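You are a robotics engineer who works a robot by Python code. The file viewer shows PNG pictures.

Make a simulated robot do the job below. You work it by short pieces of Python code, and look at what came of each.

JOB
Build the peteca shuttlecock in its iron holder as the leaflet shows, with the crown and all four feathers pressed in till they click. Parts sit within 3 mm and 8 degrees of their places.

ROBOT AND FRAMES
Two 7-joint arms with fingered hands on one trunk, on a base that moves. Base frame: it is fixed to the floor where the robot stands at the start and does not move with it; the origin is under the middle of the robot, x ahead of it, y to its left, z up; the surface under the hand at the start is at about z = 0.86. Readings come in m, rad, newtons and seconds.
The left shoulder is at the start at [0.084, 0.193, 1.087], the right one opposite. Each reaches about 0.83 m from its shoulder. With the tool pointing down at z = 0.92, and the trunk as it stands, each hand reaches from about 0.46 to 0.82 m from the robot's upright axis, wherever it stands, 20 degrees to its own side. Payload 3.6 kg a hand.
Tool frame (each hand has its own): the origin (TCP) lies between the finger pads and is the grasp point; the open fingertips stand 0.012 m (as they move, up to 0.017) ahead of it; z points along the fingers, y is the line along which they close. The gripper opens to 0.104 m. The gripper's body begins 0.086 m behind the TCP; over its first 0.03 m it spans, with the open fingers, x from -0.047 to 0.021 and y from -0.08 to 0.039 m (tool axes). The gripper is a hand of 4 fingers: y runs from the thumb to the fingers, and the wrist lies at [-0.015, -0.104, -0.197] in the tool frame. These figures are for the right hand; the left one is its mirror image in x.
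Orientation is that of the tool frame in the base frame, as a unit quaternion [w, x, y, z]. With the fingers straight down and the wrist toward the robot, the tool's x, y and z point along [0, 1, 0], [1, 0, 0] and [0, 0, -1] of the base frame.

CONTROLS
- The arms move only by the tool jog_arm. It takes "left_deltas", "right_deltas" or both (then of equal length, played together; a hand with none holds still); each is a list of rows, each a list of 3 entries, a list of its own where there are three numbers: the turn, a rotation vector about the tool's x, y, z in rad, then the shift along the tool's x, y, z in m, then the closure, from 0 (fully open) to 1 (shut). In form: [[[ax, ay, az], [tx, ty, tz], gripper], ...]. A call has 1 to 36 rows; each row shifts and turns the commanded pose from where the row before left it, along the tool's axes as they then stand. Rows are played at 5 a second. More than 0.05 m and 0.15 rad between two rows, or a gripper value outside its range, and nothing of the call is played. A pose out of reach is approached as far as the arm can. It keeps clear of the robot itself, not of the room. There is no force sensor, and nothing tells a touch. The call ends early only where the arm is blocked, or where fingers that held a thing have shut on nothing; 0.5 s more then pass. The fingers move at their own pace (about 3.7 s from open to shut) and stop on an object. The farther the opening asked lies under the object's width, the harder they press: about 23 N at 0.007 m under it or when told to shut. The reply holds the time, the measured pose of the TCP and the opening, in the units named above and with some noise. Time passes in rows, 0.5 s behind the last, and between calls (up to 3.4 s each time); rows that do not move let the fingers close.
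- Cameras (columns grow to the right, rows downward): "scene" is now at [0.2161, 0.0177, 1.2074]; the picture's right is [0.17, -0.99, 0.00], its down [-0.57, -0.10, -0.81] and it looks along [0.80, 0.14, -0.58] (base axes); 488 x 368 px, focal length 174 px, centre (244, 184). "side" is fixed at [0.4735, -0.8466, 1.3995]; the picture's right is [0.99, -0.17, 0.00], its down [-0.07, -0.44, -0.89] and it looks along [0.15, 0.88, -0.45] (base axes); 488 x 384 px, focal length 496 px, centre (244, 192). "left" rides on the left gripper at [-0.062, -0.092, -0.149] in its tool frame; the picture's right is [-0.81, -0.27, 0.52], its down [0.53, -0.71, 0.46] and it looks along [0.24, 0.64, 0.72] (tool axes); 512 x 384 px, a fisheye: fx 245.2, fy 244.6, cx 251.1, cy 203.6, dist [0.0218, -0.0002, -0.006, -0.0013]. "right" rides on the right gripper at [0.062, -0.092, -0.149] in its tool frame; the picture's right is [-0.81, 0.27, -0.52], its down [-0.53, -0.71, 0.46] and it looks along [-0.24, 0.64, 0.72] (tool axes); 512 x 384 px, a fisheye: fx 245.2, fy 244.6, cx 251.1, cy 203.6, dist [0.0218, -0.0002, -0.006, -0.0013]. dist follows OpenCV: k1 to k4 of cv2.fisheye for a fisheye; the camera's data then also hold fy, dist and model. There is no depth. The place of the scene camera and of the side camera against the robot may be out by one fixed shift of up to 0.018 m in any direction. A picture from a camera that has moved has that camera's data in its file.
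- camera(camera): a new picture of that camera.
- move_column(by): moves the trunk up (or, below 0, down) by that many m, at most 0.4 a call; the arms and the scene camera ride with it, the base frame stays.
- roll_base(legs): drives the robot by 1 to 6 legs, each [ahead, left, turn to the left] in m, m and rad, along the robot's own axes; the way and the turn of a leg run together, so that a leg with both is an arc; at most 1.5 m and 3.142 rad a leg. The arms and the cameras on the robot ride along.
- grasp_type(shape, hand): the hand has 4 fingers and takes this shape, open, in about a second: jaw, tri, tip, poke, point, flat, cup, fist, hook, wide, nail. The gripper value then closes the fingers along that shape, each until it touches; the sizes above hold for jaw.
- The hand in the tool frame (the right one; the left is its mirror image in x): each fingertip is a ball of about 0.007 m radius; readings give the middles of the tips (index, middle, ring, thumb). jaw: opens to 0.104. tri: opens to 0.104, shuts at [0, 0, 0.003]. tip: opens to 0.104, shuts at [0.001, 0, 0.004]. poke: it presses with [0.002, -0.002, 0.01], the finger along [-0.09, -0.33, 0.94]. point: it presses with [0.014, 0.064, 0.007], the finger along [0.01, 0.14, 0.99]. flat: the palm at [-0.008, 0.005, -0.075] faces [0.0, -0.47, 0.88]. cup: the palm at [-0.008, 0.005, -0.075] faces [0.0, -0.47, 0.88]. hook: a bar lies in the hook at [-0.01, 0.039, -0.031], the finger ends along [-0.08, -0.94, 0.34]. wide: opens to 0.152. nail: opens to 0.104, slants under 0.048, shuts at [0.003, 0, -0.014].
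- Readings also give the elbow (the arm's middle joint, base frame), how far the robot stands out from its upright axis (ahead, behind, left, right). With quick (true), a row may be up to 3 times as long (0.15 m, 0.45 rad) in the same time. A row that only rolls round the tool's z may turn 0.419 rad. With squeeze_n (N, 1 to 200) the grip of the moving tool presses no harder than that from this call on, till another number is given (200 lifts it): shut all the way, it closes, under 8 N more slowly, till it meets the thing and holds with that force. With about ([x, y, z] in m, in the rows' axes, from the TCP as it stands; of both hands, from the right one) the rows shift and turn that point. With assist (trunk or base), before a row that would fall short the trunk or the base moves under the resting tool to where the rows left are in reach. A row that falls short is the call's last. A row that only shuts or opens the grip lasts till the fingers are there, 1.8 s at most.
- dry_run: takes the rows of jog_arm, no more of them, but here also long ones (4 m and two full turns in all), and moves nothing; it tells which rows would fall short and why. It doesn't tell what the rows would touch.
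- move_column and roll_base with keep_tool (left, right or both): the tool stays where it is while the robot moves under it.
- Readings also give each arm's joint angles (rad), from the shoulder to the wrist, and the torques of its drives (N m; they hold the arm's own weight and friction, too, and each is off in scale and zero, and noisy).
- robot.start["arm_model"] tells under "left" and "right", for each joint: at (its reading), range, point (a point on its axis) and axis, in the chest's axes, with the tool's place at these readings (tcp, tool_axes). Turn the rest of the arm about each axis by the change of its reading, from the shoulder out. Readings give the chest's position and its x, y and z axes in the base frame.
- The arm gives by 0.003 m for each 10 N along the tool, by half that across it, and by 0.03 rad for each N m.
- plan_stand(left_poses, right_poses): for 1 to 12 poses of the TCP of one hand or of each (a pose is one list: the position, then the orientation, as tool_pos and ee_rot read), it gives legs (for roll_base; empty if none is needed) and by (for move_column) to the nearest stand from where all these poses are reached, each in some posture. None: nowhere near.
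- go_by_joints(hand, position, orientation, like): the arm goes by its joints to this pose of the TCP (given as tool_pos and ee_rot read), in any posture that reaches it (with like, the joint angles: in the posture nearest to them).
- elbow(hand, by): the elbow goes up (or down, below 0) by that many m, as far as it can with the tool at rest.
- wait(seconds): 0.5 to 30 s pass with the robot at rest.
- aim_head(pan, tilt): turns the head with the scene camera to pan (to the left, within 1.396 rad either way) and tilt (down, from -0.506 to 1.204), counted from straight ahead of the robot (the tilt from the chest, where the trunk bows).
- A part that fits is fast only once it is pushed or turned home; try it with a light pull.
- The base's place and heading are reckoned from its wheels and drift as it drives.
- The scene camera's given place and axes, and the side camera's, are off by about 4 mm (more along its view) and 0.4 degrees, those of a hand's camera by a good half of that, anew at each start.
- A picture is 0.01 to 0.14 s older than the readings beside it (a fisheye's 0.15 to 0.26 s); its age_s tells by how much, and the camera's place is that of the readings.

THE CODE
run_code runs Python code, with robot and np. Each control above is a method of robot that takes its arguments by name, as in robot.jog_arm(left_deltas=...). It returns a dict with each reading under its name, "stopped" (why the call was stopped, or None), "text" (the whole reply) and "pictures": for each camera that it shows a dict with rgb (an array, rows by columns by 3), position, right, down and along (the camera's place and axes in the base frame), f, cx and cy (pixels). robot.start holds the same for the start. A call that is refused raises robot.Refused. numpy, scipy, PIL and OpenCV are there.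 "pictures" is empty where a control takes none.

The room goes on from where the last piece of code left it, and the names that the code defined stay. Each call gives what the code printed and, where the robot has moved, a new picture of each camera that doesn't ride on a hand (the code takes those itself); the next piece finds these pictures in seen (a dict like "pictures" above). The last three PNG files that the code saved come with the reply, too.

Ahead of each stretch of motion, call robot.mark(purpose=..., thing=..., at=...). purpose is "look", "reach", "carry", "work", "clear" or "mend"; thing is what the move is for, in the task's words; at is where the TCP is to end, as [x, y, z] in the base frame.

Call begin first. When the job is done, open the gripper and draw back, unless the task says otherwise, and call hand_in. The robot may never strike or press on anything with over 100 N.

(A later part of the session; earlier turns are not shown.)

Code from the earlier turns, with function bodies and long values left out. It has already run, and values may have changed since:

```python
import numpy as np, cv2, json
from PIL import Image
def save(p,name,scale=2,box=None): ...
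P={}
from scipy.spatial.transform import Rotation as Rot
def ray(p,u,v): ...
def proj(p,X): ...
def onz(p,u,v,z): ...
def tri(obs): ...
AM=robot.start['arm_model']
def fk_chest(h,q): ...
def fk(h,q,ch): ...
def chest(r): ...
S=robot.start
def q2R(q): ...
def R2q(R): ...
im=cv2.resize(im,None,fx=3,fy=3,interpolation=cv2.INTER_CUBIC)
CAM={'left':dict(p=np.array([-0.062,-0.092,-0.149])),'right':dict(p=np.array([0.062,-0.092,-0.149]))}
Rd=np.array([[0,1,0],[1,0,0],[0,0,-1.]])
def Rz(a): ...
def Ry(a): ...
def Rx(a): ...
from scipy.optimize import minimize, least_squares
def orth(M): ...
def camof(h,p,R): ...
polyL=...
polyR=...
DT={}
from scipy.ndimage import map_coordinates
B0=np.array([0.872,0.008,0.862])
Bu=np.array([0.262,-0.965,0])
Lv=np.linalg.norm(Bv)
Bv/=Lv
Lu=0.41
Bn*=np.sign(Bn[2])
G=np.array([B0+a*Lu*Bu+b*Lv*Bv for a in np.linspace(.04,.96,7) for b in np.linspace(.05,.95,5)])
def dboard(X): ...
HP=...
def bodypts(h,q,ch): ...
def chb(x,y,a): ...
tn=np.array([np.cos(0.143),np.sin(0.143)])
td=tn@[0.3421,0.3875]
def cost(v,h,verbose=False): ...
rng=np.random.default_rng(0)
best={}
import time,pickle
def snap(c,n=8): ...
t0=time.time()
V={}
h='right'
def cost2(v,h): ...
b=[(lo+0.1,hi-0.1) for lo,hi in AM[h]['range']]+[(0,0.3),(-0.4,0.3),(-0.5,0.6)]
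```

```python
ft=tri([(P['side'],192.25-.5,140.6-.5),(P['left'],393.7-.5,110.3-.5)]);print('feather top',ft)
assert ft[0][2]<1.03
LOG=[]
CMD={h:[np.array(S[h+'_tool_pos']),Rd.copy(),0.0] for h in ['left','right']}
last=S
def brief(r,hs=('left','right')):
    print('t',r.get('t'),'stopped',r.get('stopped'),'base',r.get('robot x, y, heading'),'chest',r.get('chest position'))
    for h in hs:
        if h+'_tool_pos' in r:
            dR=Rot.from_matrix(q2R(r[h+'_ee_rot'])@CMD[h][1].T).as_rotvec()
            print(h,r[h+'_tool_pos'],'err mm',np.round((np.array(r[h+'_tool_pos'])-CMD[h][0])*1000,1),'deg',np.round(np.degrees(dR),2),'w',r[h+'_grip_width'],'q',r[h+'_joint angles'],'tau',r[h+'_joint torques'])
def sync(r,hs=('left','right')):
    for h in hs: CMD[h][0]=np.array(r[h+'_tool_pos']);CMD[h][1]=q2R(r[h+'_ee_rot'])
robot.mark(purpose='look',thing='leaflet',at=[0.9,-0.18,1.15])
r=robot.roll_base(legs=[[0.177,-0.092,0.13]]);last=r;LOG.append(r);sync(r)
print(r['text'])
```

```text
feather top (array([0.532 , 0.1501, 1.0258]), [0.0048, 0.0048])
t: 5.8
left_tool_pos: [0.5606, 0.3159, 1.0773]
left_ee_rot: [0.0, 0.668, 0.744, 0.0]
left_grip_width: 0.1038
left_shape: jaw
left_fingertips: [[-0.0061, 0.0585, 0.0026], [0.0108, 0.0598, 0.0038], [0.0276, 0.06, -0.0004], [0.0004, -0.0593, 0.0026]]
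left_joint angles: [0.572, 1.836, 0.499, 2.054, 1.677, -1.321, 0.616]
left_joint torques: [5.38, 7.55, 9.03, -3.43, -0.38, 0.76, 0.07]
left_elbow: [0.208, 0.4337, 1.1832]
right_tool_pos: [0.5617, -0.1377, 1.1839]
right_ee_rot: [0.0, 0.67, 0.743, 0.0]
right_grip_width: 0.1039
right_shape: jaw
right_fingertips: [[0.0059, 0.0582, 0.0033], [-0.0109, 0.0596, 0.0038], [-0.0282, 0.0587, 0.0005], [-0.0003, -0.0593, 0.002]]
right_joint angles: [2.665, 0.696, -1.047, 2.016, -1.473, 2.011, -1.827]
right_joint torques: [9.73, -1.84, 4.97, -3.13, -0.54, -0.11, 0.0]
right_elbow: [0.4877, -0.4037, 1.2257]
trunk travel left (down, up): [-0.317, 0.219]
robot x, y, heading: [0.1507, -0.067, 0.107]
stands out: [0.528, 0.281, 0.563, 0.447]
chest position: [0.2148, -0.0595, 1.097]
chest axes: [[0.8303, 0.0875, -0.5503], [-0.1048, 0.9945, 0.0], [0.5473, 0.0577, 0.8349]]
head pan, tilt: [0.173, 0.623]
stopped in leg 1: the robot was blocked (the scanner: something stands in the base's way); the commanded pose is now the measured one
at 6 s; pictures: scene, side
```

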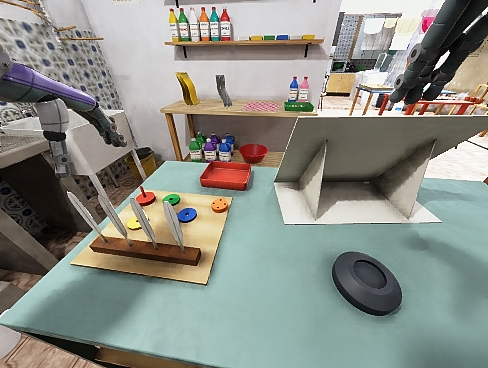

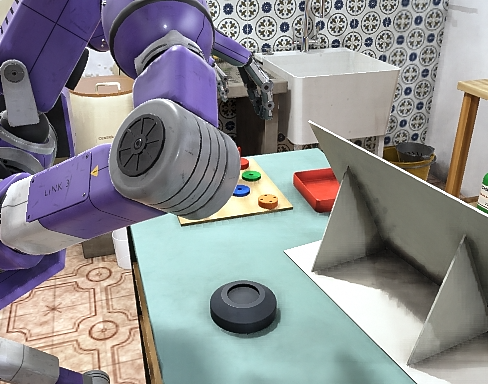

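```python
def snap(c,n=6):
    ps=[robot.camera(camera=c)['pictures'][c] for i in range(n)]
    p=dict(ps[-1]);p['f32']=np.mean([x['rgb'].astype(np.float32) for x in ps],0);p['rgb']=np.clip(p['f32']+.5,0,255).astype(np.uint8)
    p['cam']=c;p['r']={k:v for k,v in last.items() if k!='pictures'};p['cmd']={h:[CMD[h][0].copy(),CMD[h][1].copy(),CMD[h][2]] for h in CMD}
    return p
for c in ['scene','side','left','right']:
    V[c+'0']['r']={k:v for k,v in S.items() if k!='pictures'}
    V[c+'1']=snap(c)
save(V['left1'],'a.png',2.5)
h='right'
bp=[0.1494,-0.068,0.106]
print(chb(*bp)[0])
b=[(lo+0.1,hi-0.1) for lo,hi in AM[h]['range']];b[3]=(0.35,2.3)
for cf in [cost,cost2]:
    o=minimize(lambda q:cf(np.r_[q,bp],h),[2.456,0.32,-1.096,0.567,-1.97,1.694,-2.7],bounds=b,method='SLSQP',options=dict(maxiter=100));print(o.x);cost(np.r_[o.x,bp],h,True)
from scipy.spatial.transform import Slerp
from scipy.interpolate import PchipInterpolator
def path(h,wps,v=0.035,w=0.12,n=None,ease=True,start=None):
    """smooth path through waypoints (pos,R,grip); returns list of poses"""
    s0=start or CMD[h]
    W=[list(s0)]
    for wp in wps:
        wp=list(wp)+[None]*(3-len(wp))
        W.append([np.array(wp[0],float) if wp[0] is not None else W[-1][0],wp[1] if wp[1] is not None else W[-1][1],wp[2] if wp[2] is not None else W[-1][2]])
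    T=[0]
    for a,b in zip(W[:-1],W[1:]):
        T.append(T[-1]+max(np.linalg.norm(b[0]-a[0])/v,Rot.from_matrix(a[1].T@b[1]).magnitude()/w,1e-3))
    T=np.array(T);pi=PchipInterpolator(T,np.array([x[0] for x in W]));sl=Slerp(T,Rot.from_matrix([x[1] for x in W]))
    N=n or max(1,int(np.ceil(T[-1]))+(2 if ease and T[-1]>1 else 0))
    wt=np.ones(N)
    if ease and N>=4: wt[0]=wt[-1]=0.33;wt[1]=wt[-2]=0.7
    ts=np.clip(np.cumsum(wt)/wt.sum()*T[-1],0,T[-1])
    return [[pi(t),sl(t).as_matrix(),float(np.interp(t,T,[x[2] for x in W]))] for t in ts]
def rows(h,poses):
    p,R,g=CMD[h];out=[]
    for p2,R2,g2 in poses:
        out.append([[float(x) for x in Rot.from_matrix(R.T@R2).as_rotvec()],[float(x) for x in R.T@(p2-p)],float(np.clip(g2,0,1))]);p,R=p2,R2
    return out
def dry(**ps):
    r=robot.dry_run(**{h+'_deltas':rows(h,x) for h,x in ps.items()});print(r['text']);return r
def go(kw={},**ps):
    global last
    r=robot.jog_arm(**{h+'_deltas':rows(h,x) for h,x in ps.items()},**kw);last=r;LOG.append({k:v for k,v in r.items() if k!='pictures'})
    for h,x in ps.items(): CMD[h]=[np.array(x[-1][0]),np.array(x[-1][1]),x[-1][2]]
    brief(r,list(ps))
    extra=[l for l in r['text'].split('\n') if l.split(':')[0] not in S]
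    if extra: print(extra)
    return r
Rl=orth(np.array([[0.07,0.97,-0.227],[0.97,-0.04,0.22],[0.21,-0.236,-0.95]]))
for x in [0.85,0.865]:
    pp=path('right',[([0.80,-0.165,1.19],Rl),([x,-0.175,1.15],Rl)]);print(len(pp));dry(right=pp)
```

```text
[ 0.2161 -0.0607  1.0983]
[ 2.4711  0.335  -1.108   0.6629 -1.9587  1.4377 -2.5954]
res 4.343677602495998 8.65304262683492 d 0.13361817573922077 vis 0.8 cl 0.058745498354813984 [0.0784 0.0932] cam [ 0.7976 -0.137   1.32  ] tcp [ 0.8937 -0.1648  1.1634] 
 [[ 0.0545  0.9971  0.0516]
 [ 0.9645 -0.0659  0.2558]
 [ 0.2585  0.0358 -0.9653]]
[ 2.4685  0.3738 -0.9861  0.6577 -1.9414  1.4874 -2.6486]
res 4.9234252166203545 9.302335395083675 d 0.1285331482284582 vis 0.8857142857142857 cl 0.05971625434771859 [0.0784 0.0932] cam [ 0.7871 -0.1693  1.3421] tcp [ 0.8813 -0.179   1.1823] 
 [[ 0.0186  0.9995  0.023 ]
 [ 0.9395 -0.0253  0.3415]
 [ 0.3419  0.0153 -0.9396]]
11
every row is in reach
right fingertips at the last pose, as now bent (base frame): [[0.906, -0.171, 1.135], [0.905, -0.187, 1.13], [0.905, -0.205, 1.13], [0.792, -0.174, 1.162]]
12
right hand would fall short: row 10, 11, 12 (row 10: the arm is stretched; short by 0.003 m and 0.0 rad; the last pose is in reach with the trunk moved by 0.1 m; with assist the robot looks for a place from which the rows are in reach)
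right fingertips at the last pose, as now bent (base frame): [[0.921, -0.17, 1.135], [0.92, -0.187, 1.13], [0.92, -0.204, 1.13], [0.807, -0.173, 1.162]]
at 6 s; pictures: scene, side, a.png
```

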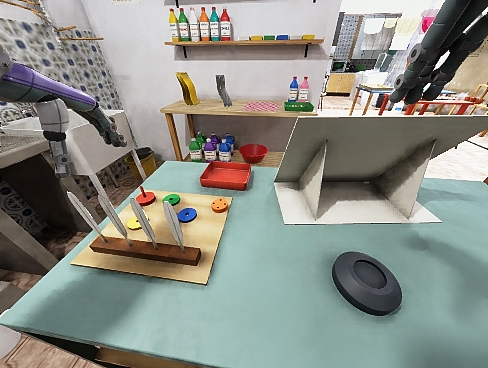

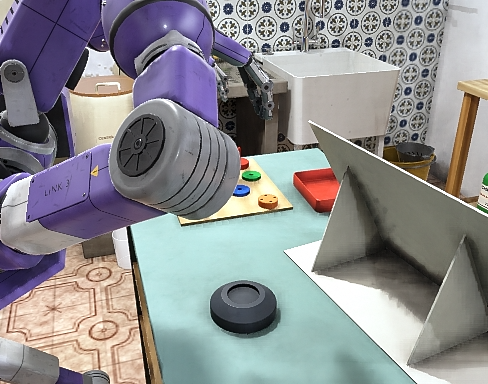

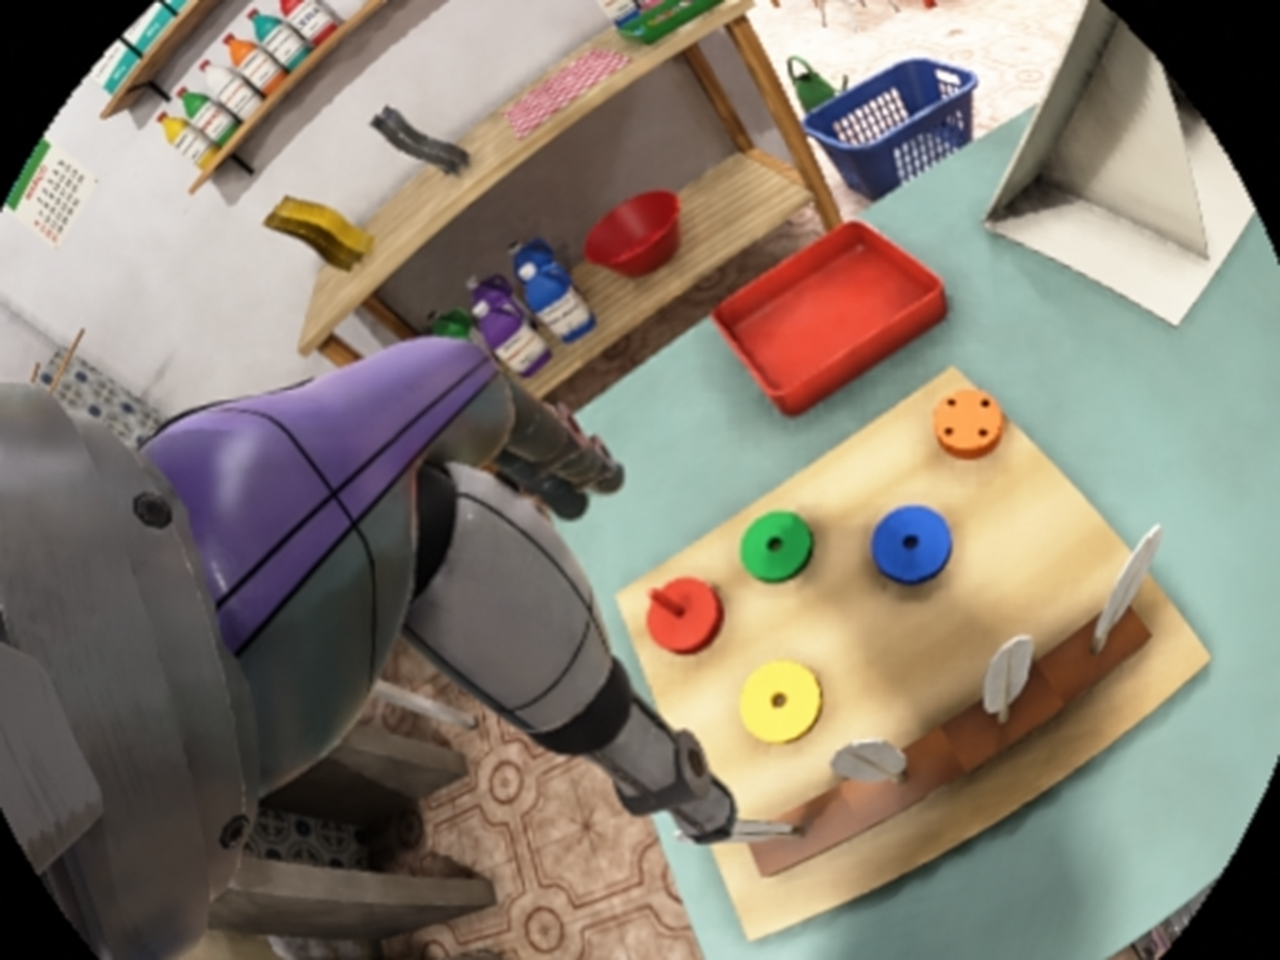

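```python
def quality(h,p,R):
    c=camof(h,np.array(p),R);uv=proj(c,G);vis=map_coordinates(DT[h],[uv[:,1]+400,uv[:,0]+400],order=1,mode='nearest')
    d=(c['position']-B0)@Bn;res=np.linalg.norm(G-c['position'],axis=1)**2/d/245*1000
    return 'd %.3f res %.2f max %.2f vis %.2f cam %s'%(d,res.mean(),res.max(),(vis>0).mean(),c['position'])
R2=orth(np.array([[0.06,0.99,-0.1],[0.96,-0.03,0.26],[0.26,-0.11,-0.96]]))
for z in [1.12,1.16,1.22,1.30]:
    for x in [0.86,0.88,0.90,0.92,0.94]:
        pp=path('right',[([0.80,-0.165,1.19],R2),([x,-0.165,z],R2)])
        t=robot.dry_run(right_deltas=rows('right',pp))['text'].split('\n')[0]
        print(x,z,quality('right',[x,-0.165,z],R2),t[t.find('short by'):][:120] if 'short' in t else t)
```

```text
0.86 1.12 d 0.108 res 4.65 max 9.73 vis 0.77 cam [ 0.7871 -0.1416  1.2892] every row is in reach
0.88 1.12 d 0.125 res 3.95 max 8.21 vis 0.74 cam [ 0.8071 -0.1416  1.2892] every row is in reach
0.9 1.12 d 0.142 res 3.44 max 7.07 vis 0.69 cam [ 0.8271 -0.1416  1.2892] short by 0.012 m and 0.0 rad; the last pose is in reach with the trunk moved by 0.05 m; with assist the robot looks for 
0.92 1.12 d 0.159 res 3.06 max 6.19 vis 0.74 cam [ 0.8471 -0.1416  1.2892] short by 0.013 m and 0.0 rad; no clear posture reaches the last pose from here; it does with the base 0.1 m ahead and 0.
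0.94 1.12 d 0.175 res 2.77 max 5.49 vis 0.57 cam [ 0.8671 -0.1416  1.2892] short by 0.01 m and 0.0 rad; no clear posture reaches the last pose from here; it does with the base 0.1 m ahead and 0.0
0.86 1.16 d 0.128 res 4.74 max 9.32 vis 0.83 cam [ 0.7871 -0.1416  1.3292] every row is in reach
0.88 1.16 d 0.145 res 4.13 max 8.06 vis 0.83 cam [ 0.8071 -0.1416  1.3292] short by 0.006 m and 0.0 rad; the last pose is in reach with the trunk moved by 0.05 m; with assist the robot looks for 
0.9 1.16 d 0.162 res 3.66 max 7.07 vis 0.74 cam [ 0.8271 -0.1416  1.3292] short by 0.021 m and 0.0 rad; no clear posture reaches the last pose from here; it does with the base 0.1 m ahead and 0.
0.92 1.16 d 0.179 res 3.31 max 6.29 vis 0.74 cam [ 0.8471 -0.1416  1.3292] short by 0.022 m and 0.0 rad; no clear posture reaches the last pose from here; it does with the base 0.1 m ahead and 0.
0.94 1.16 d 0.195 res 3.02 max 5.66 vis 0.63 cam [ 0.8671 -0.1416  1.3292] short by 0.007 m and 0.0 rad; no clear posture reaches the last pose from here; it does with the base 0.1 m ahead and 0.
0.86 1.22 d 0.158 res 4.99 max 9.06 vis 0.77 cam [ 0.7871 -0.1416  1.3892] short by 0.004 m and 0.0 rad; the last pose is in reach with the trunk moved by 0.05 m; with assist the robot looks for 
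0.88 1.22 d 0.175 res 4.46 max 8.03 vis 0.89 cam [ 0.8071 -0.1416  1.3892] short by 0.022 m and 0.0 rad; the last pose is in reach with the trunk moved by 0.15 m; with assist the robot looks for 
0.9 1.22 d 0.192 res 4.04 max 7.20 vis 0.80 cam [ 0.8271 -0.1416  1.3892] short by 0.015 m and 0.0 rad; no clear posture reaches the last pose from here; it does with the base 0.1 m ahead and 0.
0.92 1.22 d 0.208 res 3.70 max 6.52 vis 0.74 cam [ 0.8471 -0.1416  1.3892] short by 0.034 m and 0.0 rad; no clear posture reaches the last pose from here; it does with the base 0.1 m ahead and 0.
0.94 1.22 d 0.225 res 3.43 max 5.96 vis 0.74 cam [ 0.8671 -0.1416  1.3892] short by 0.018 m and 0.0 rad; no clear posture reaches the last pose from here; it does with the base 0.2 m ahead and 0.
0.86 1.3 d 0.198 res 5.43 max 9.06 vis 0.77 cam [ 0.7871 -0.1416  1.4692] short by 0.033 m and 0.0 rad; no clear posture reaches the last pose from here; it does with the base 0.1 m ahead and 0.
0.88 1.3 d 0.215 res 4.96 max 8.22 vis 0.83 cam [ 0.8071 -0.1416  1.4692] short by 0.007 m and 0.0 rad; no clear posture reaches the last pose from here; it does with the base 0.1 m ahead and 0.
0.9 1.3 d 0.232 res 4.58 max 7.52 vis 0.86 cam [ 0.8271 -0.1416  1.4692] short by 0.026 m and 0.0 rad; no clear posture reaches the last pose from here; it does with the base 0.1 m ahead and 0.
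0.92 1.3 d 0.248 res 4.26 max 6.93 vis 0.80 cam [ 0.8471 -0.1416  1.4692] short by 0.003 m and 0.0 rad; no clear posture reaches the last pose from here; it does with the base 0.2 m ahead and 0.
0.94 1.3 d 0.265 res 3.99 max 6.43 vis 0.77 cam [ 0.8671 -0.1416  1.4692] short by 0.015 m and 0.0 rad; no clear posture reaches the last pose from here; it does with the base 0.2 m ahead and 0.
at 6 s; pictures: scene, side
```

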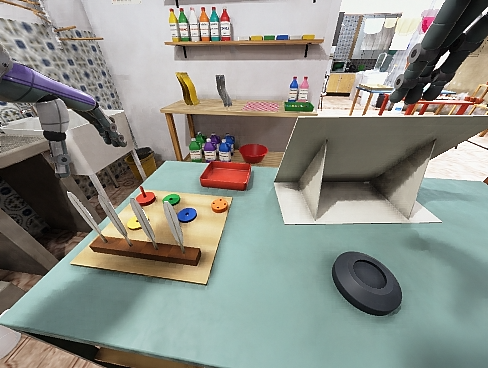

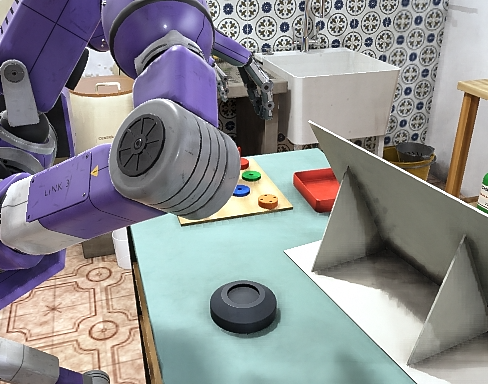

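```python
robot.mark(purpose='look',thing='leaflet',at=[0.874,-0.165,1.15])
pp=path('right',[([0.80,-0.165,1.185],R2),([0.874,-0.165,1.15],R2)])
t=dry(right=pp)['text']
r=go(right=pp)
V['right2']=snap('right',16)
def rect(p,W=1230,m=0.03):
    a=np.arange(-m,Lu+m,Lu/W);b=np.arange(Lv+m,-m,-Lu/W)
    A,Bb=np.meshgrid(a,b);X=B0+A[...,None]*Bu+Bb[...,None]*Bv
    uv=proj(p,X.reshape(-1,3)).reshape(*A.shape,2).astype(np.float32)
    return np.clip(cv2.remap(p['f32'],uv[...,0],uv[...,1],cv2.INTER_LANCZOS4),0,255).astype(np.uint8)
save(V['right2'],'a.png',3);save(rect(V['right2']),'b.png',1)
```

```text
every row is in reach
right fingertips at the last pose, as now bent (base frame): [[0.931, -0.161, 1.142], [0.931, -0.177, 1.137], [0.93, -0.194, 1.136], [0.814, -0.163, 1.155]]
t 8.7 stopped None base [0.1507, -0.067, 0.107] chest [0.2148, -0.0594, 1.0971]
right [0.8731, -0.164, 1.1492] err mm [-0.9  1.  -0.8] deg [0.15 0.04 0.17] w 0.1039 q [2.534, 0.264, -1.237, 0.45, -1.768, 1.504, -2.71] tau [16.53, -0.84, 2.77, 1.66, -0.06, -0.67, 0.01]
["right joints allow a turn about the tool's z of: [0.175, -0.175]"]
at 9 s; pictures: scene, side, a.png, b.png
```

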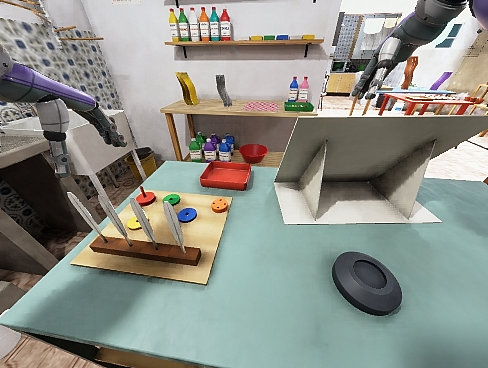

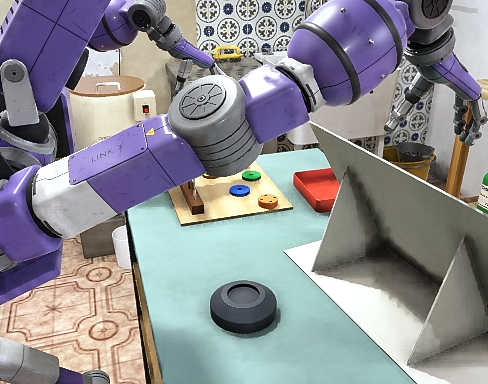

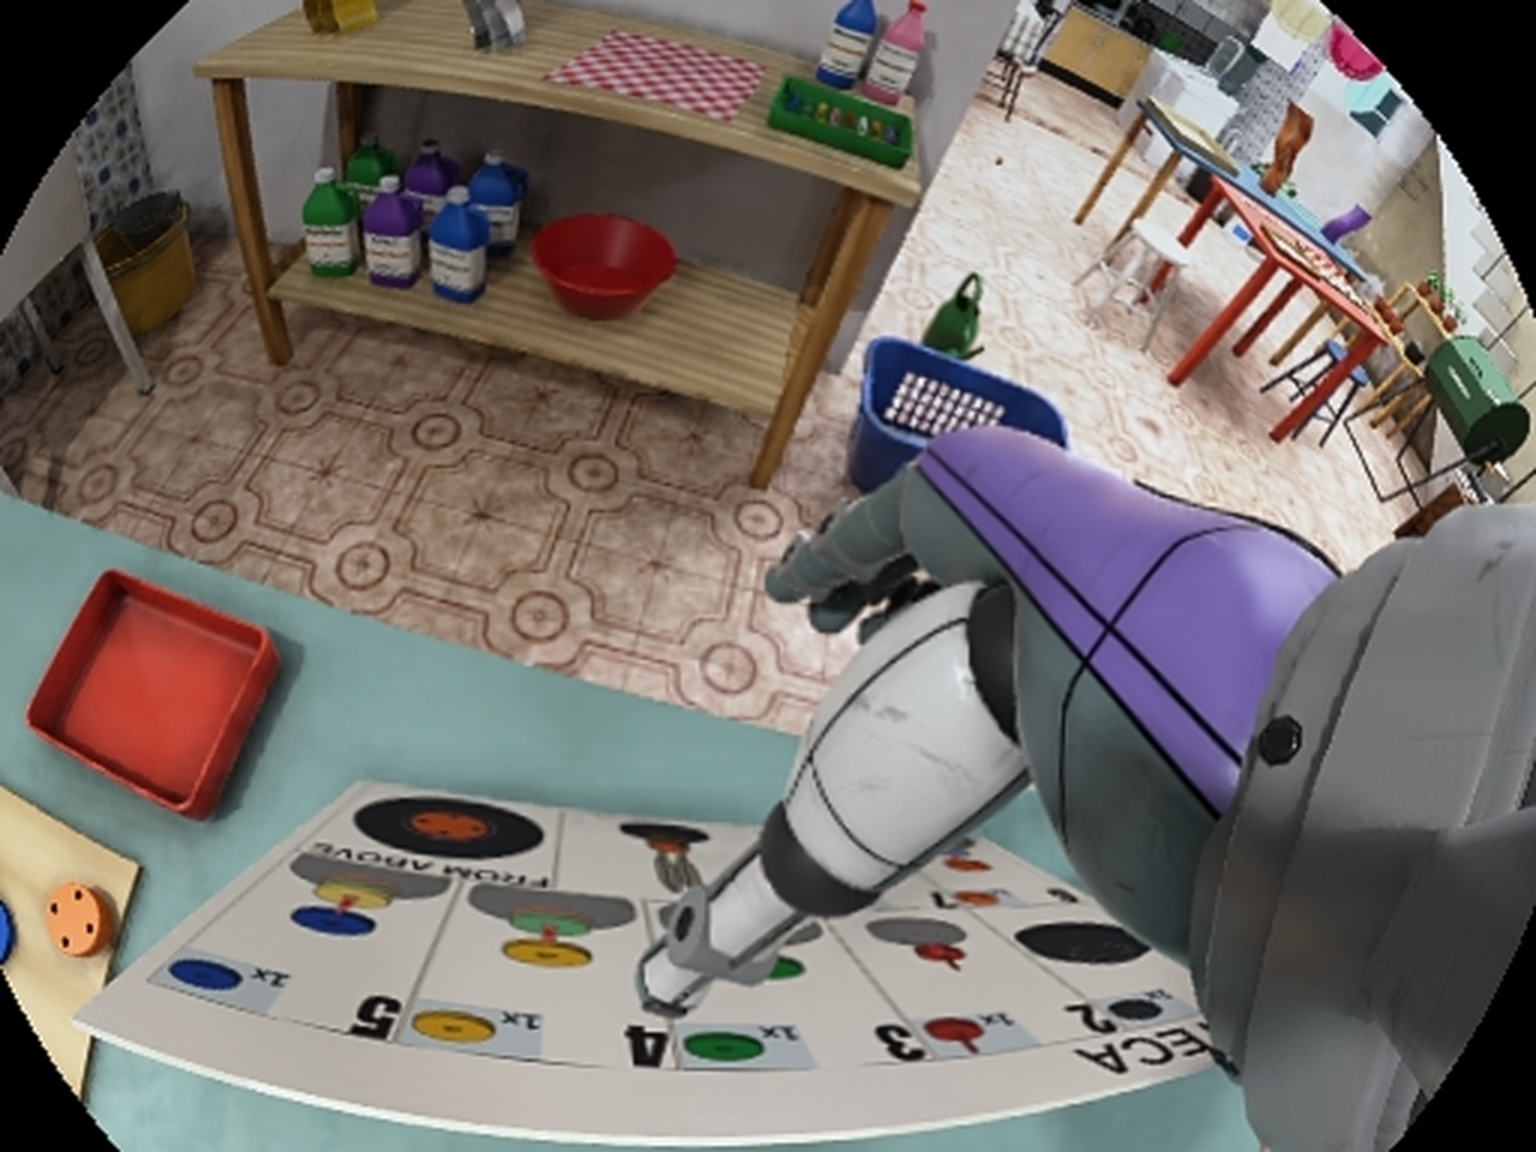

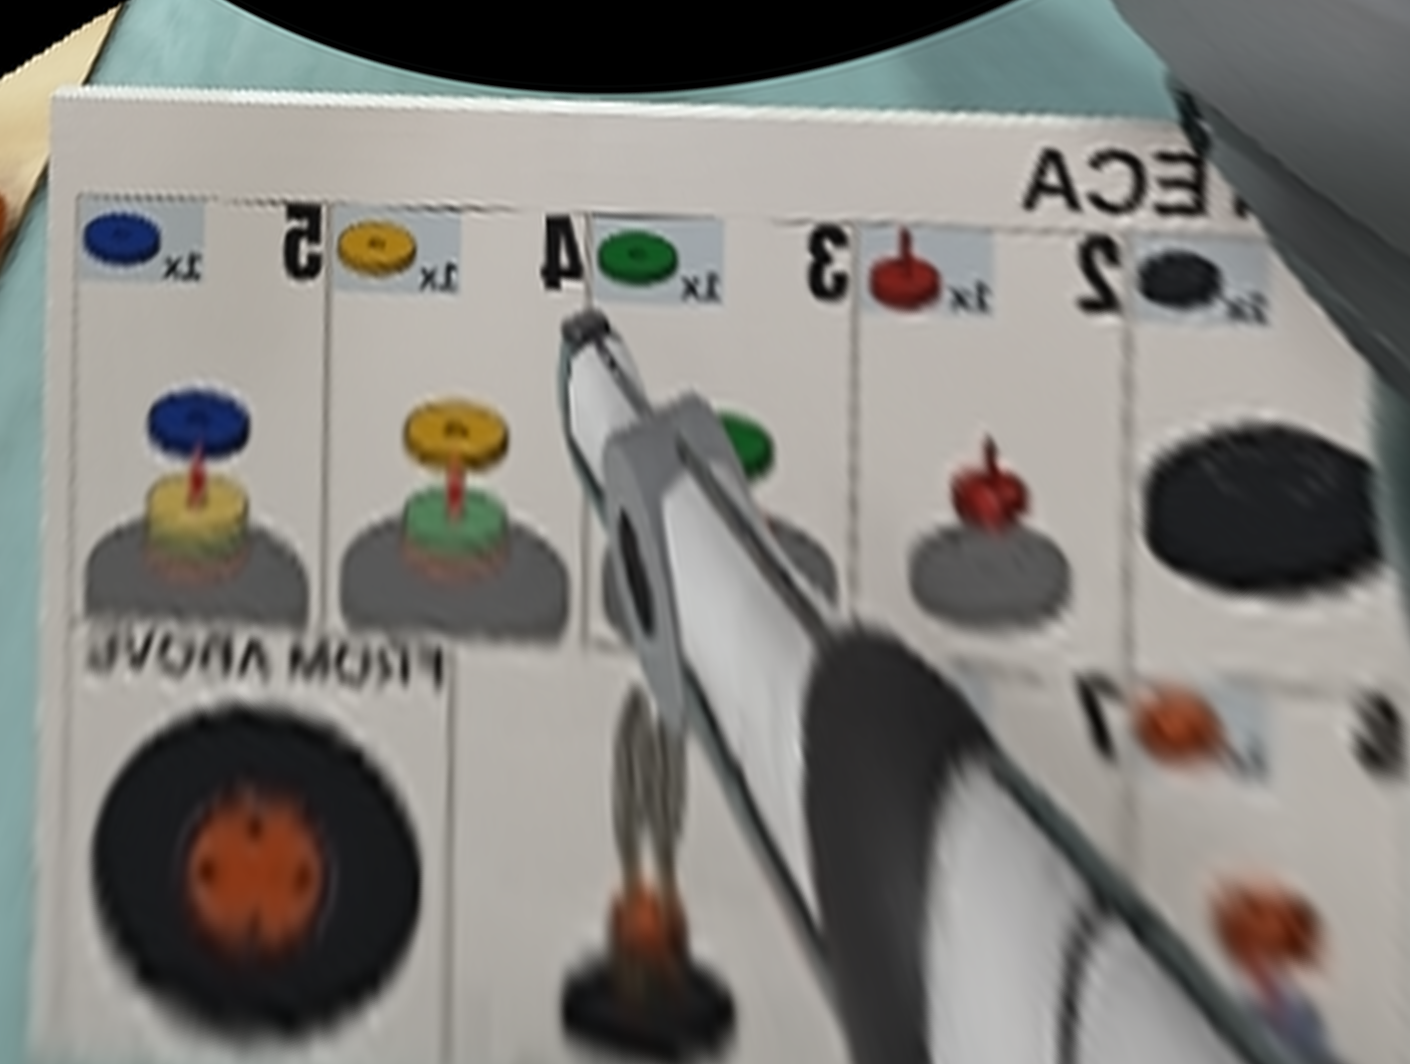

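```python
p=V['right2']
def rect(p,a0=-0.03,a1=0.47,b0=-0.06,b1=0.31,s=0.00035,gain=1.2):
    a=np.arange(a1,a0,-s);b=np.arange(b1,b0,-s)
    A,Bb=np.meshgrid(a,b);X=B0+A[...,None]*Bu+Bb[...,None]*Bv
    uv=proj(p,X.reshape(-1,3)).reshape(*A.shape,2).astype(np.float32)
    return np.clip(gain*cv2.remap(p['f32'],uv[...,0],uv[...,1],cv2.INTER_LANCZOS4),0,255).astype(np.uint8)
save(rect(p,-0.03,0.26,-0.07,0.13,0.00022),'a.png',1)
save(p,'b.png',10,(100,255,250,305))
```

```text
at 9 s; pictures: a.png, b.png
```

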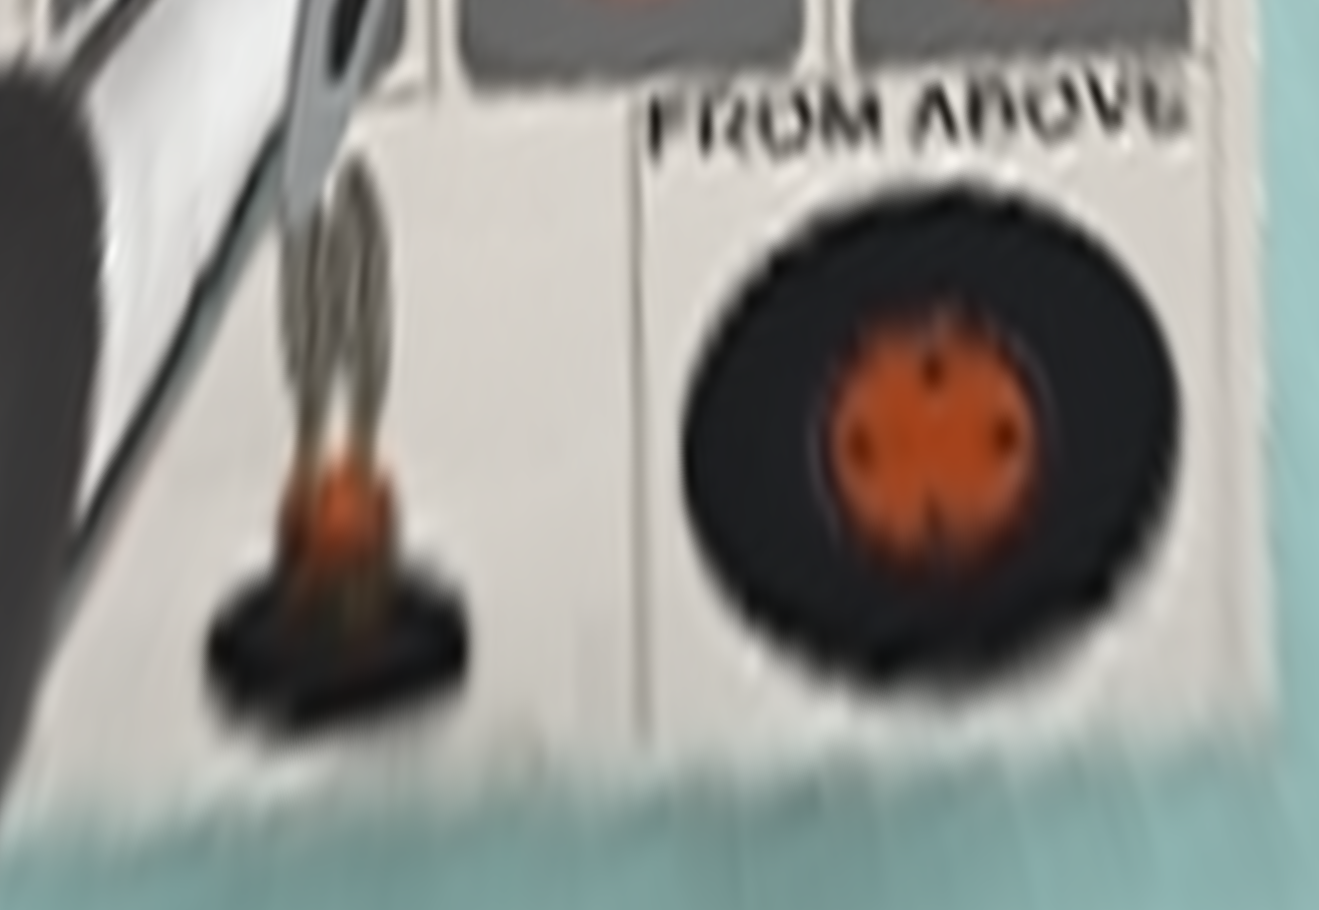

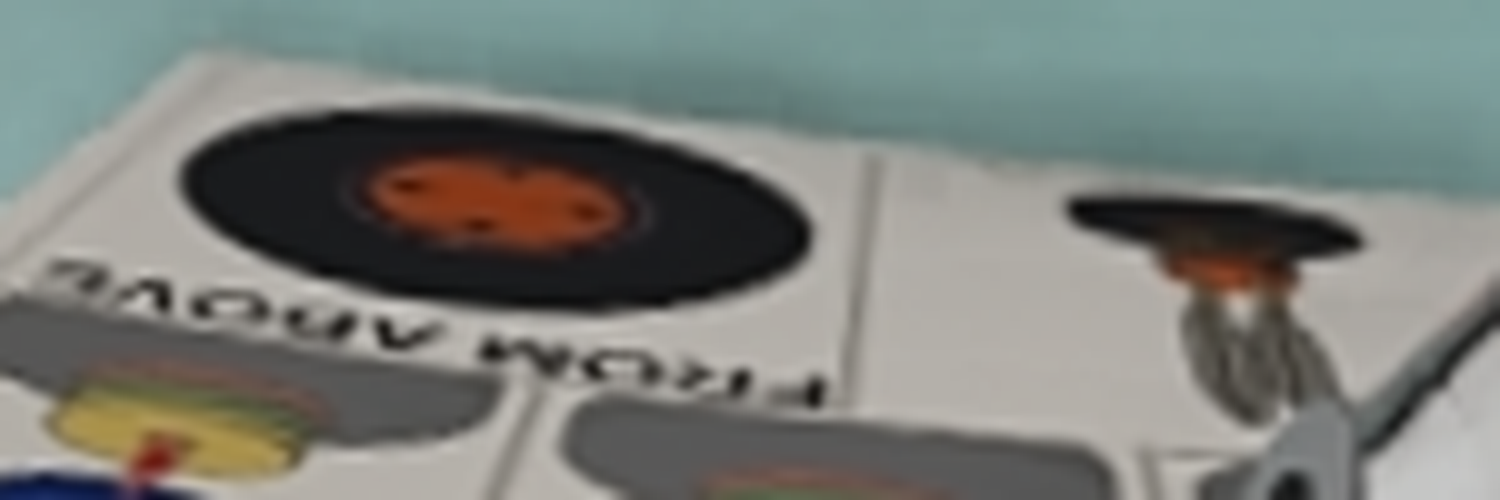

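```python
Gall=G.copy()
G=np.array([B0+a*Bu+b*Bv for a in np.linspace(.14,.41,7) for b in np.linspace(-0.02,.11,4)])
h='right'
b=[(lo+0.1,hi-0.1) for lo,hi in AM[h]['range']];b[3]=(0.45,2.3)
for q0 in [[2.534, 0.5, -1.237, 0.45, -1.768, 1.504, -2.71],[2.534, 0.264, -1.237, 0.45, -1.768, 1.504, -2.71]]:
  for cf in [cost,cost2]:
    o=minimize(lambda q:cf(np.r_[q,bp],h),q0,bounds=b,method='SLSQP',options=dict(maxiter=100));print(o.x);cost(np.r_[o.x,bp],h,True)
    pq,Rq,_,_=fk(h,o.x,chest(last));dry(right=path('right',[(pq,Rq)]))
```

```text
[ 2.3972  0.4774 -1.3095  0.7418 -1.996   1.2116 -1.9142]
res 4.185132810705377 6.187324251398363 d 0.155370834891543 vis 0.8571428571428571 cl 0.08476596438021441 [0.0784 0.0932] cam [ 0.8669 -0.2046  1.2783] tcp [ 0.9553 -0.2338  1.1176] 
 [[ 0.5192  0.7924  0.3202]
 [ 0.6518 -0.6094  0.4513]
 [ 0.5528 -0.0256 -0.8329]]
every row is in reach
right fingertips at the last pose, as now bent (base frame): [[1.003, -0.264, 1.116], [0.996, -0.275, 1.106], [0.986, -0.288, 1.1], [0.907, -0.197, 1.116]]
[ 2.5457  0.1739 -2.0578  0.45   -1.8422  1.3561 -2.2274]
res 3.3542216940814487 5.674777509583999 d 0.14354515373546686 vis 1.0 cl 0.03698402171942916 [0.0784 0.0932] cam [ 0.8808 -0.1395  1.2018] tcp [ 0.9288 -0.2807  1.0911] 
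 [[ 0.5946  0.8005  0.0753]
 [ 0.7832 -0.5556 -0.279 ]
 [-0.1815  0.2248 -0.9573]]
every row is in reach
right fingertips at the last pose, as now bent (base frame): [[0.977, -0.309, 1.099], [0.968, -0.323, 1.102], [0.957, -0.335, 1.109], [0.88, -0.248, 1.075]]
[ 2.3281  0.3926 -1.2013  0.453  -1.7598  1.2485 -2.5495]
res 3.978057822934825 6.195352508870261 d 0.12400308474925215 vis 0.6071428571428571 cl 0.03702658989238774 [0.0784 0.0932] cam [ 0.8647 -0.2175  1.225 ] tcp [ 0.9359 -0.2243  1.0536] 
 [[ 0.2891  0.9572  0.0072]
 [ 0.8461 -0.259   0.4659]
 [ 0.4479 -0.1286 -0.8848]]
every row is in reach
right fingertips at the last pose, as now bent (base frame): [[0.991, -0.233, 1.045], [0.987, -0.247, 1.037], [0.982, -0.263, 1.032], [0.877, -0.208, 1.058]]
[ 2.3383  0.3542 -1.2836  0.497  -1.7809  1.102  -2.5586]
res 3.9307979305647676 6.357115243318184 d 0.12946570535229165 vis 1.0 cl 0.042966105114585 [0.0784 0.0932] cam [ 0.8621 -0.1784  1.2226] tcp [ 0.959  -0.1955  1.065 ] 
 [[ 0.1779  0.9765  0.1212]
 [ 0.8966 -0.2116  0.3891]
 [ 0.4056  0.0395 -0.9131]]
every row is in reach
right fingertips at the last pose, as now bent (base frame): [[1.015, -0.201, 1.066], [1.013, -0.216, 1.058], [1.01, -0.233, 1.055], [0.9, -0.182, 1.06]]
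at 9 s; pictures: scene, side
```

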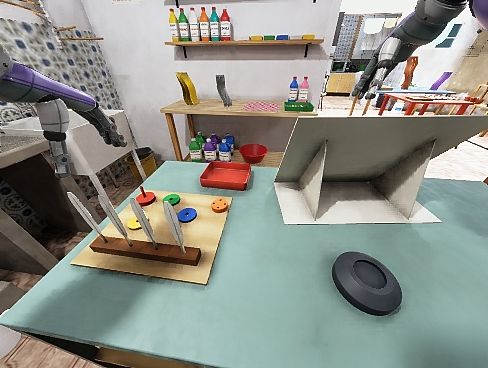

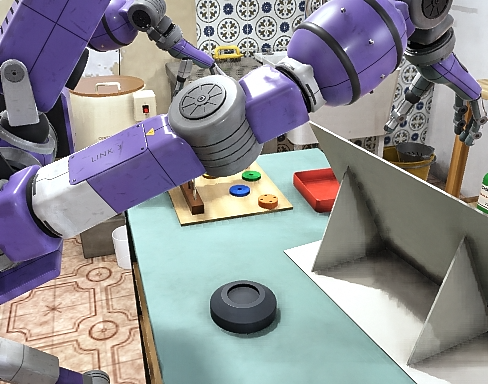

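```python
def cost3(q):
    X,r_,p,R=bodypts('right',q,chb(*bp));cl=dboard(X)-r_
    return cost2(np.r_[q,bp],'right')+5000*np.sum(np.minimum(cl-0.068,0)**2)+2*(q[2]+1.3)**2
o=minimize(cost3,[2.5,0.2,-1.6,0.5,-1.84,1.35,-2.2],bounds=b,method='SLSQP');print(o.x);cost(np.r_[o.x,bp],'right',True)
pq,Rq,_,_=fk('right',o.x,chest(last));Rq=orth(Rq)
pp=path('right',[(pq,Rq)],v=0.025,w=0.1);t=dry(right=pp)['text']
X,r_,_,_=bodypts('right',o.x,chest(last))
cls=[(dboard(x[0]+HP@x[1].T)-0.01).min() for x in pp];print(np.array(cls))
if 'every row' in t and (dboard(X)-r_).min()>0.055 and min(cls)>0.03:
    robot.mark(purpose='look',thing='leaflet',at=[float(x) for x in pq])
    go(right=pp);V['right3']=snap('right',16)
    save(V['right3'],'a.png',3);save(rect(V['right3']),'b.png',1)
```

```text
[ 2.4962  0.1978 -1.6689  0.6162 -1.9238  1.2056 -1.9904]
res 4.290318122011071 6.972200741645997 d 0.1631456379915318 vis 0.9642857142857143 cl 0.07625453968929344 [0.0784 0.0932] cam [ 0.8586 -0.0666  1.245 ] tcp [ 0.9499 -0.1397  1.1007] 
 [[ 0.4326  0.8634  0.2596]
 [ 0.8611 -0.4809  0.1647]
 [ 0.2671  0.1523 -0.9515]]
every row is in reach
right fingertips at the last pose, as now bent (base frame): [[1.001, -0.162, 1.107], [0.995, -0.177, 1.102], [0.986, -0.192, 1.101], [0.897, -0.111, 1.089]]
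[0.0414 0.0466 0.0545 0.0628 0.0714 0.0805 0.0871 0.0903]
t 10.6 stopped None base [0.1507, -0.067, 0.107] chest [0.2148, -0.0595, 1.0971]
right [0.9479, -0.1392, 1.0999] err mm [-0.6 -0.1  0.3] deg [-0.22 -0.05  0.26] w 0.1039 q [2.431, 0.195, -1.449, 0.616, -2.121, 1.265, -2.026] tau [18.33, -0.12, 3.79, 0.25, -0.53, -0.69, -0.06]
["right joints allow a turn about the tool's z of: [0.175, -0.698]"]
at 11 s; pictures: scene, side, a.png, b.png
```

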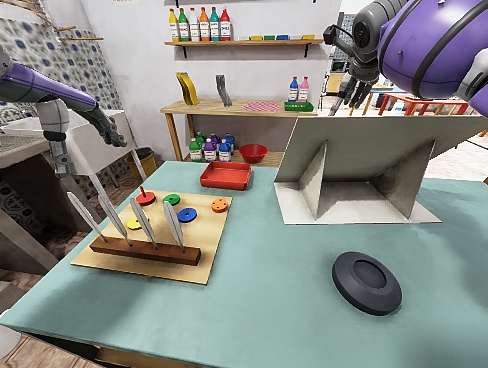

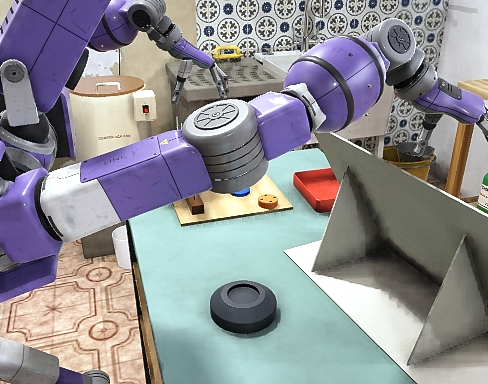

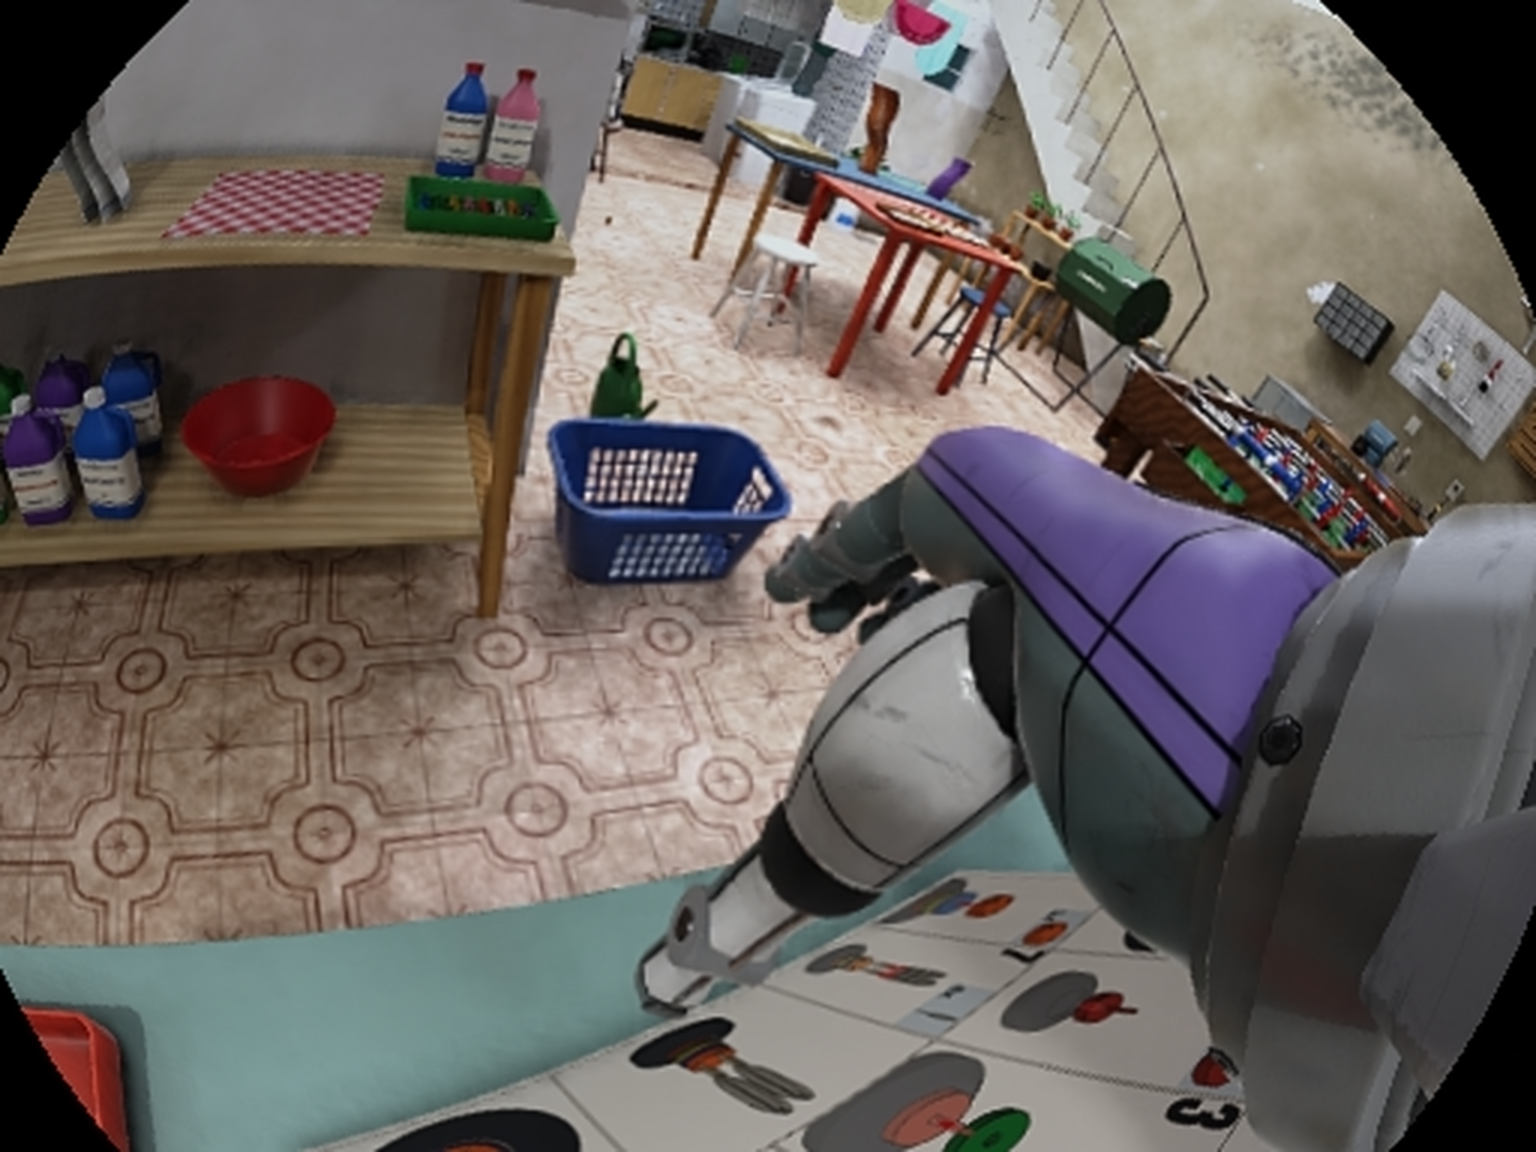

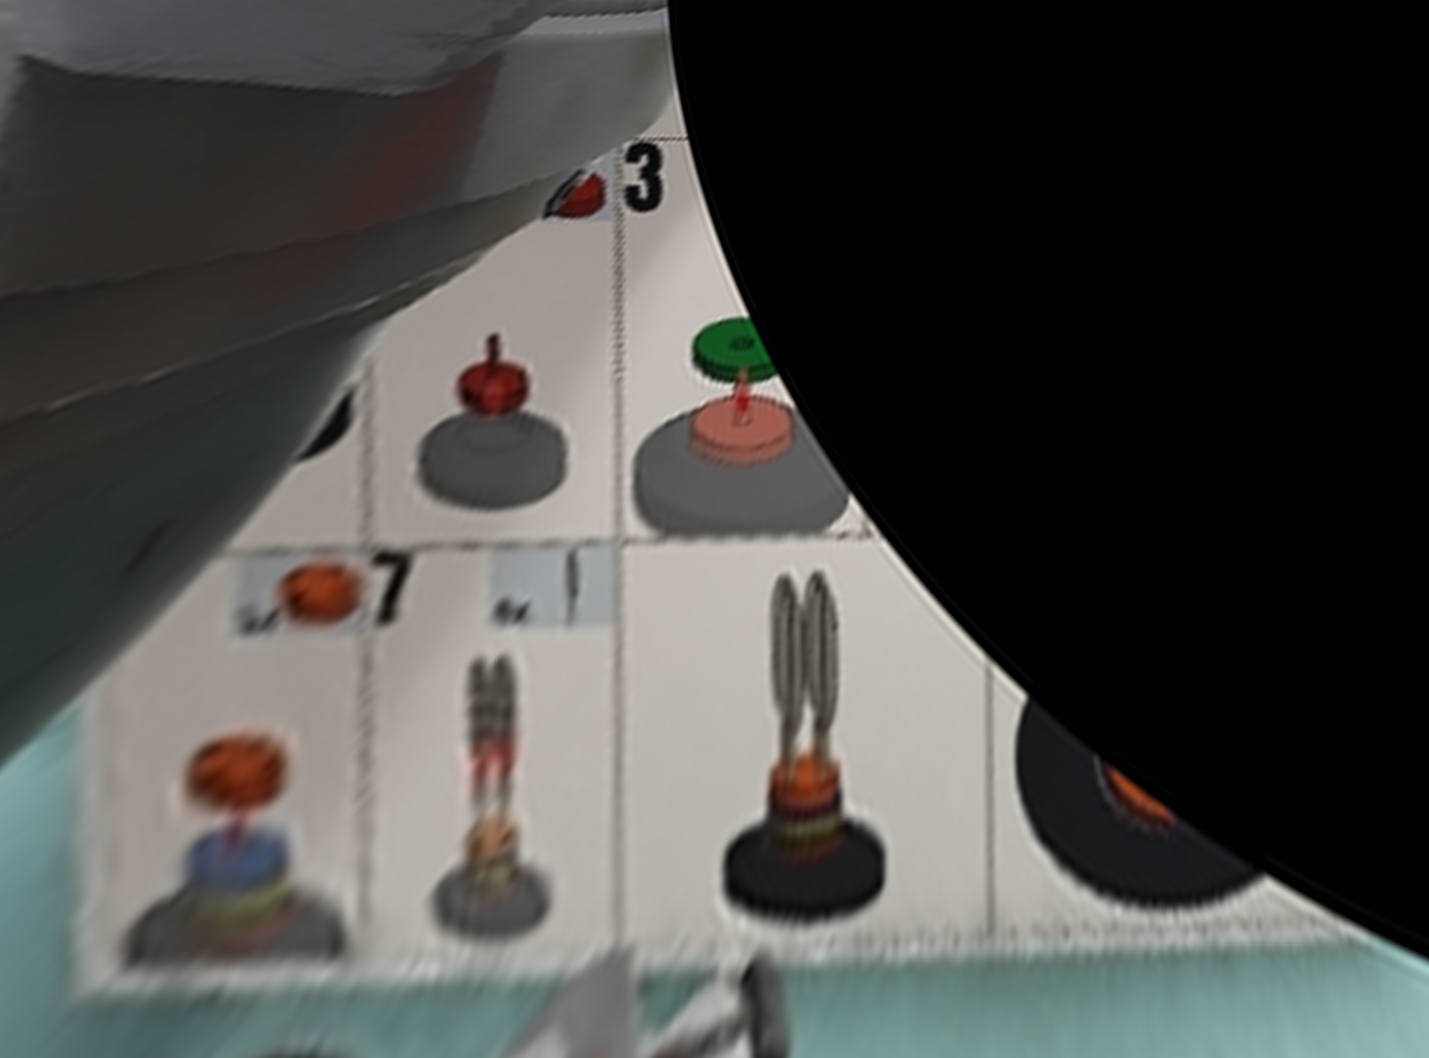

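```python
a=rect(V['right3'],0.14,0.35,-0.03,0.14,0.00016,1.3);save(a,'a.png',1)
save(np.clip(V['right3']['f32']*1.3,0,255).astype(np.uint8),'b.png',16,(205,332,280,378))
a=rect(V['right2'],0.02,0.09,0.0,0.07,0.0001,1.0).astype(float)
o=np.hstack([np.clip((a[...,0]-70)*3,0,255),np.clip((a[...,2]-10)*6,0,255)]).astype(np.uint8);save(o,'c.png',1)
print(V['right2']['rgb'][268:283,135:166,0])
```

```text
[[ 25  25  25  25  24  24  24  24  24  24  24  24  24  23  23  22  22  21
   21  20  20  21  23  23  25  29  46  68  94 127 158]
 [ 26  26  26  27  28  30  30  30  30  30  30  31  31  30  28  28  27  26
   25  25  23  22  22  20  19  18  20  24  32  44  61]
 [ 27  29  30  34  38  45  50  51  52  54  56  56  57  54  50  46  39  36
   33  31  30  28  27  25  25  24  22  21  21  20  20]
 [ 31  34  42  54  65  79  95 106 110 110 106 101  97  92  82  70  60  60
   59  55  51  44  37  31  28  26  25  25  24  24  24]
 [ 38  43  60  84 102 116 122 125 129 131 130 128 126 122 113  96  82  92
  104 106 101  85  67  53  44  39  32  27  26  25  25]
 [ 40  52  85 104  91  78  85 106 122 131 135 136 135 134 132 128 122 126
  130 130 128 120 111 100  82  60  43  35  35  27  26]
 [ 39  48  85 119 122 115 113 120 127 132 137 137 137 137 137 136 135 135
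  135 134 134 131 128 124 113  92  63  46  47  35  28]
 [ 43  40  60 100 124 129 130 133 134 136 136 136 135 136 136 137 137 133
  130 129 128 122 109 102 106 109  90  53  40  46  35]
 [ 38  51  50  57  84 107 119 123 126 128 127 124 123 127 131 135 136 135
  133 131 130 124 107  89  89  99  93  61  38  50  38]
 [ 26  30  37  47  63  70  80  89 100 108 107  95  78  80 103 123 132 134
  134 134 133 130 125 116 110 104  83  52  42  49  36]
 [ 26  26  27  33  40  40  43  54  67  82  92  92  86  90 101 111 119 124
  126 121 117 114 110 103  88  66  53  48  42  36  29]
 [ 26  26  26  26  27  27  29  39  49  59  68  65  61  66  70  76  83  89
   94  90  81  72  61  55  51  49  40  33  31  28  27]
 [ 26  26  26  26  26  26  26  27  28  28  31  33  34  37  38  41  45  48
   51  51  50  45  32  31  30  31  29  27  26  26  25]
 [ 24  24  25  26  26  26  26  26  26  26  26  26  27  27  27  27  27  28
   28  29  28  28  27  27  27  27  26  26  25  25  25]
 [ 21  21  22  23  24  25  24  25  25  26  26  25  25  26  26  26  26  26
   26  25  26  25  25  25  25  25  25  25  26  26  25]]
at 11 s; pictures: a.png, b.png, c.png
```

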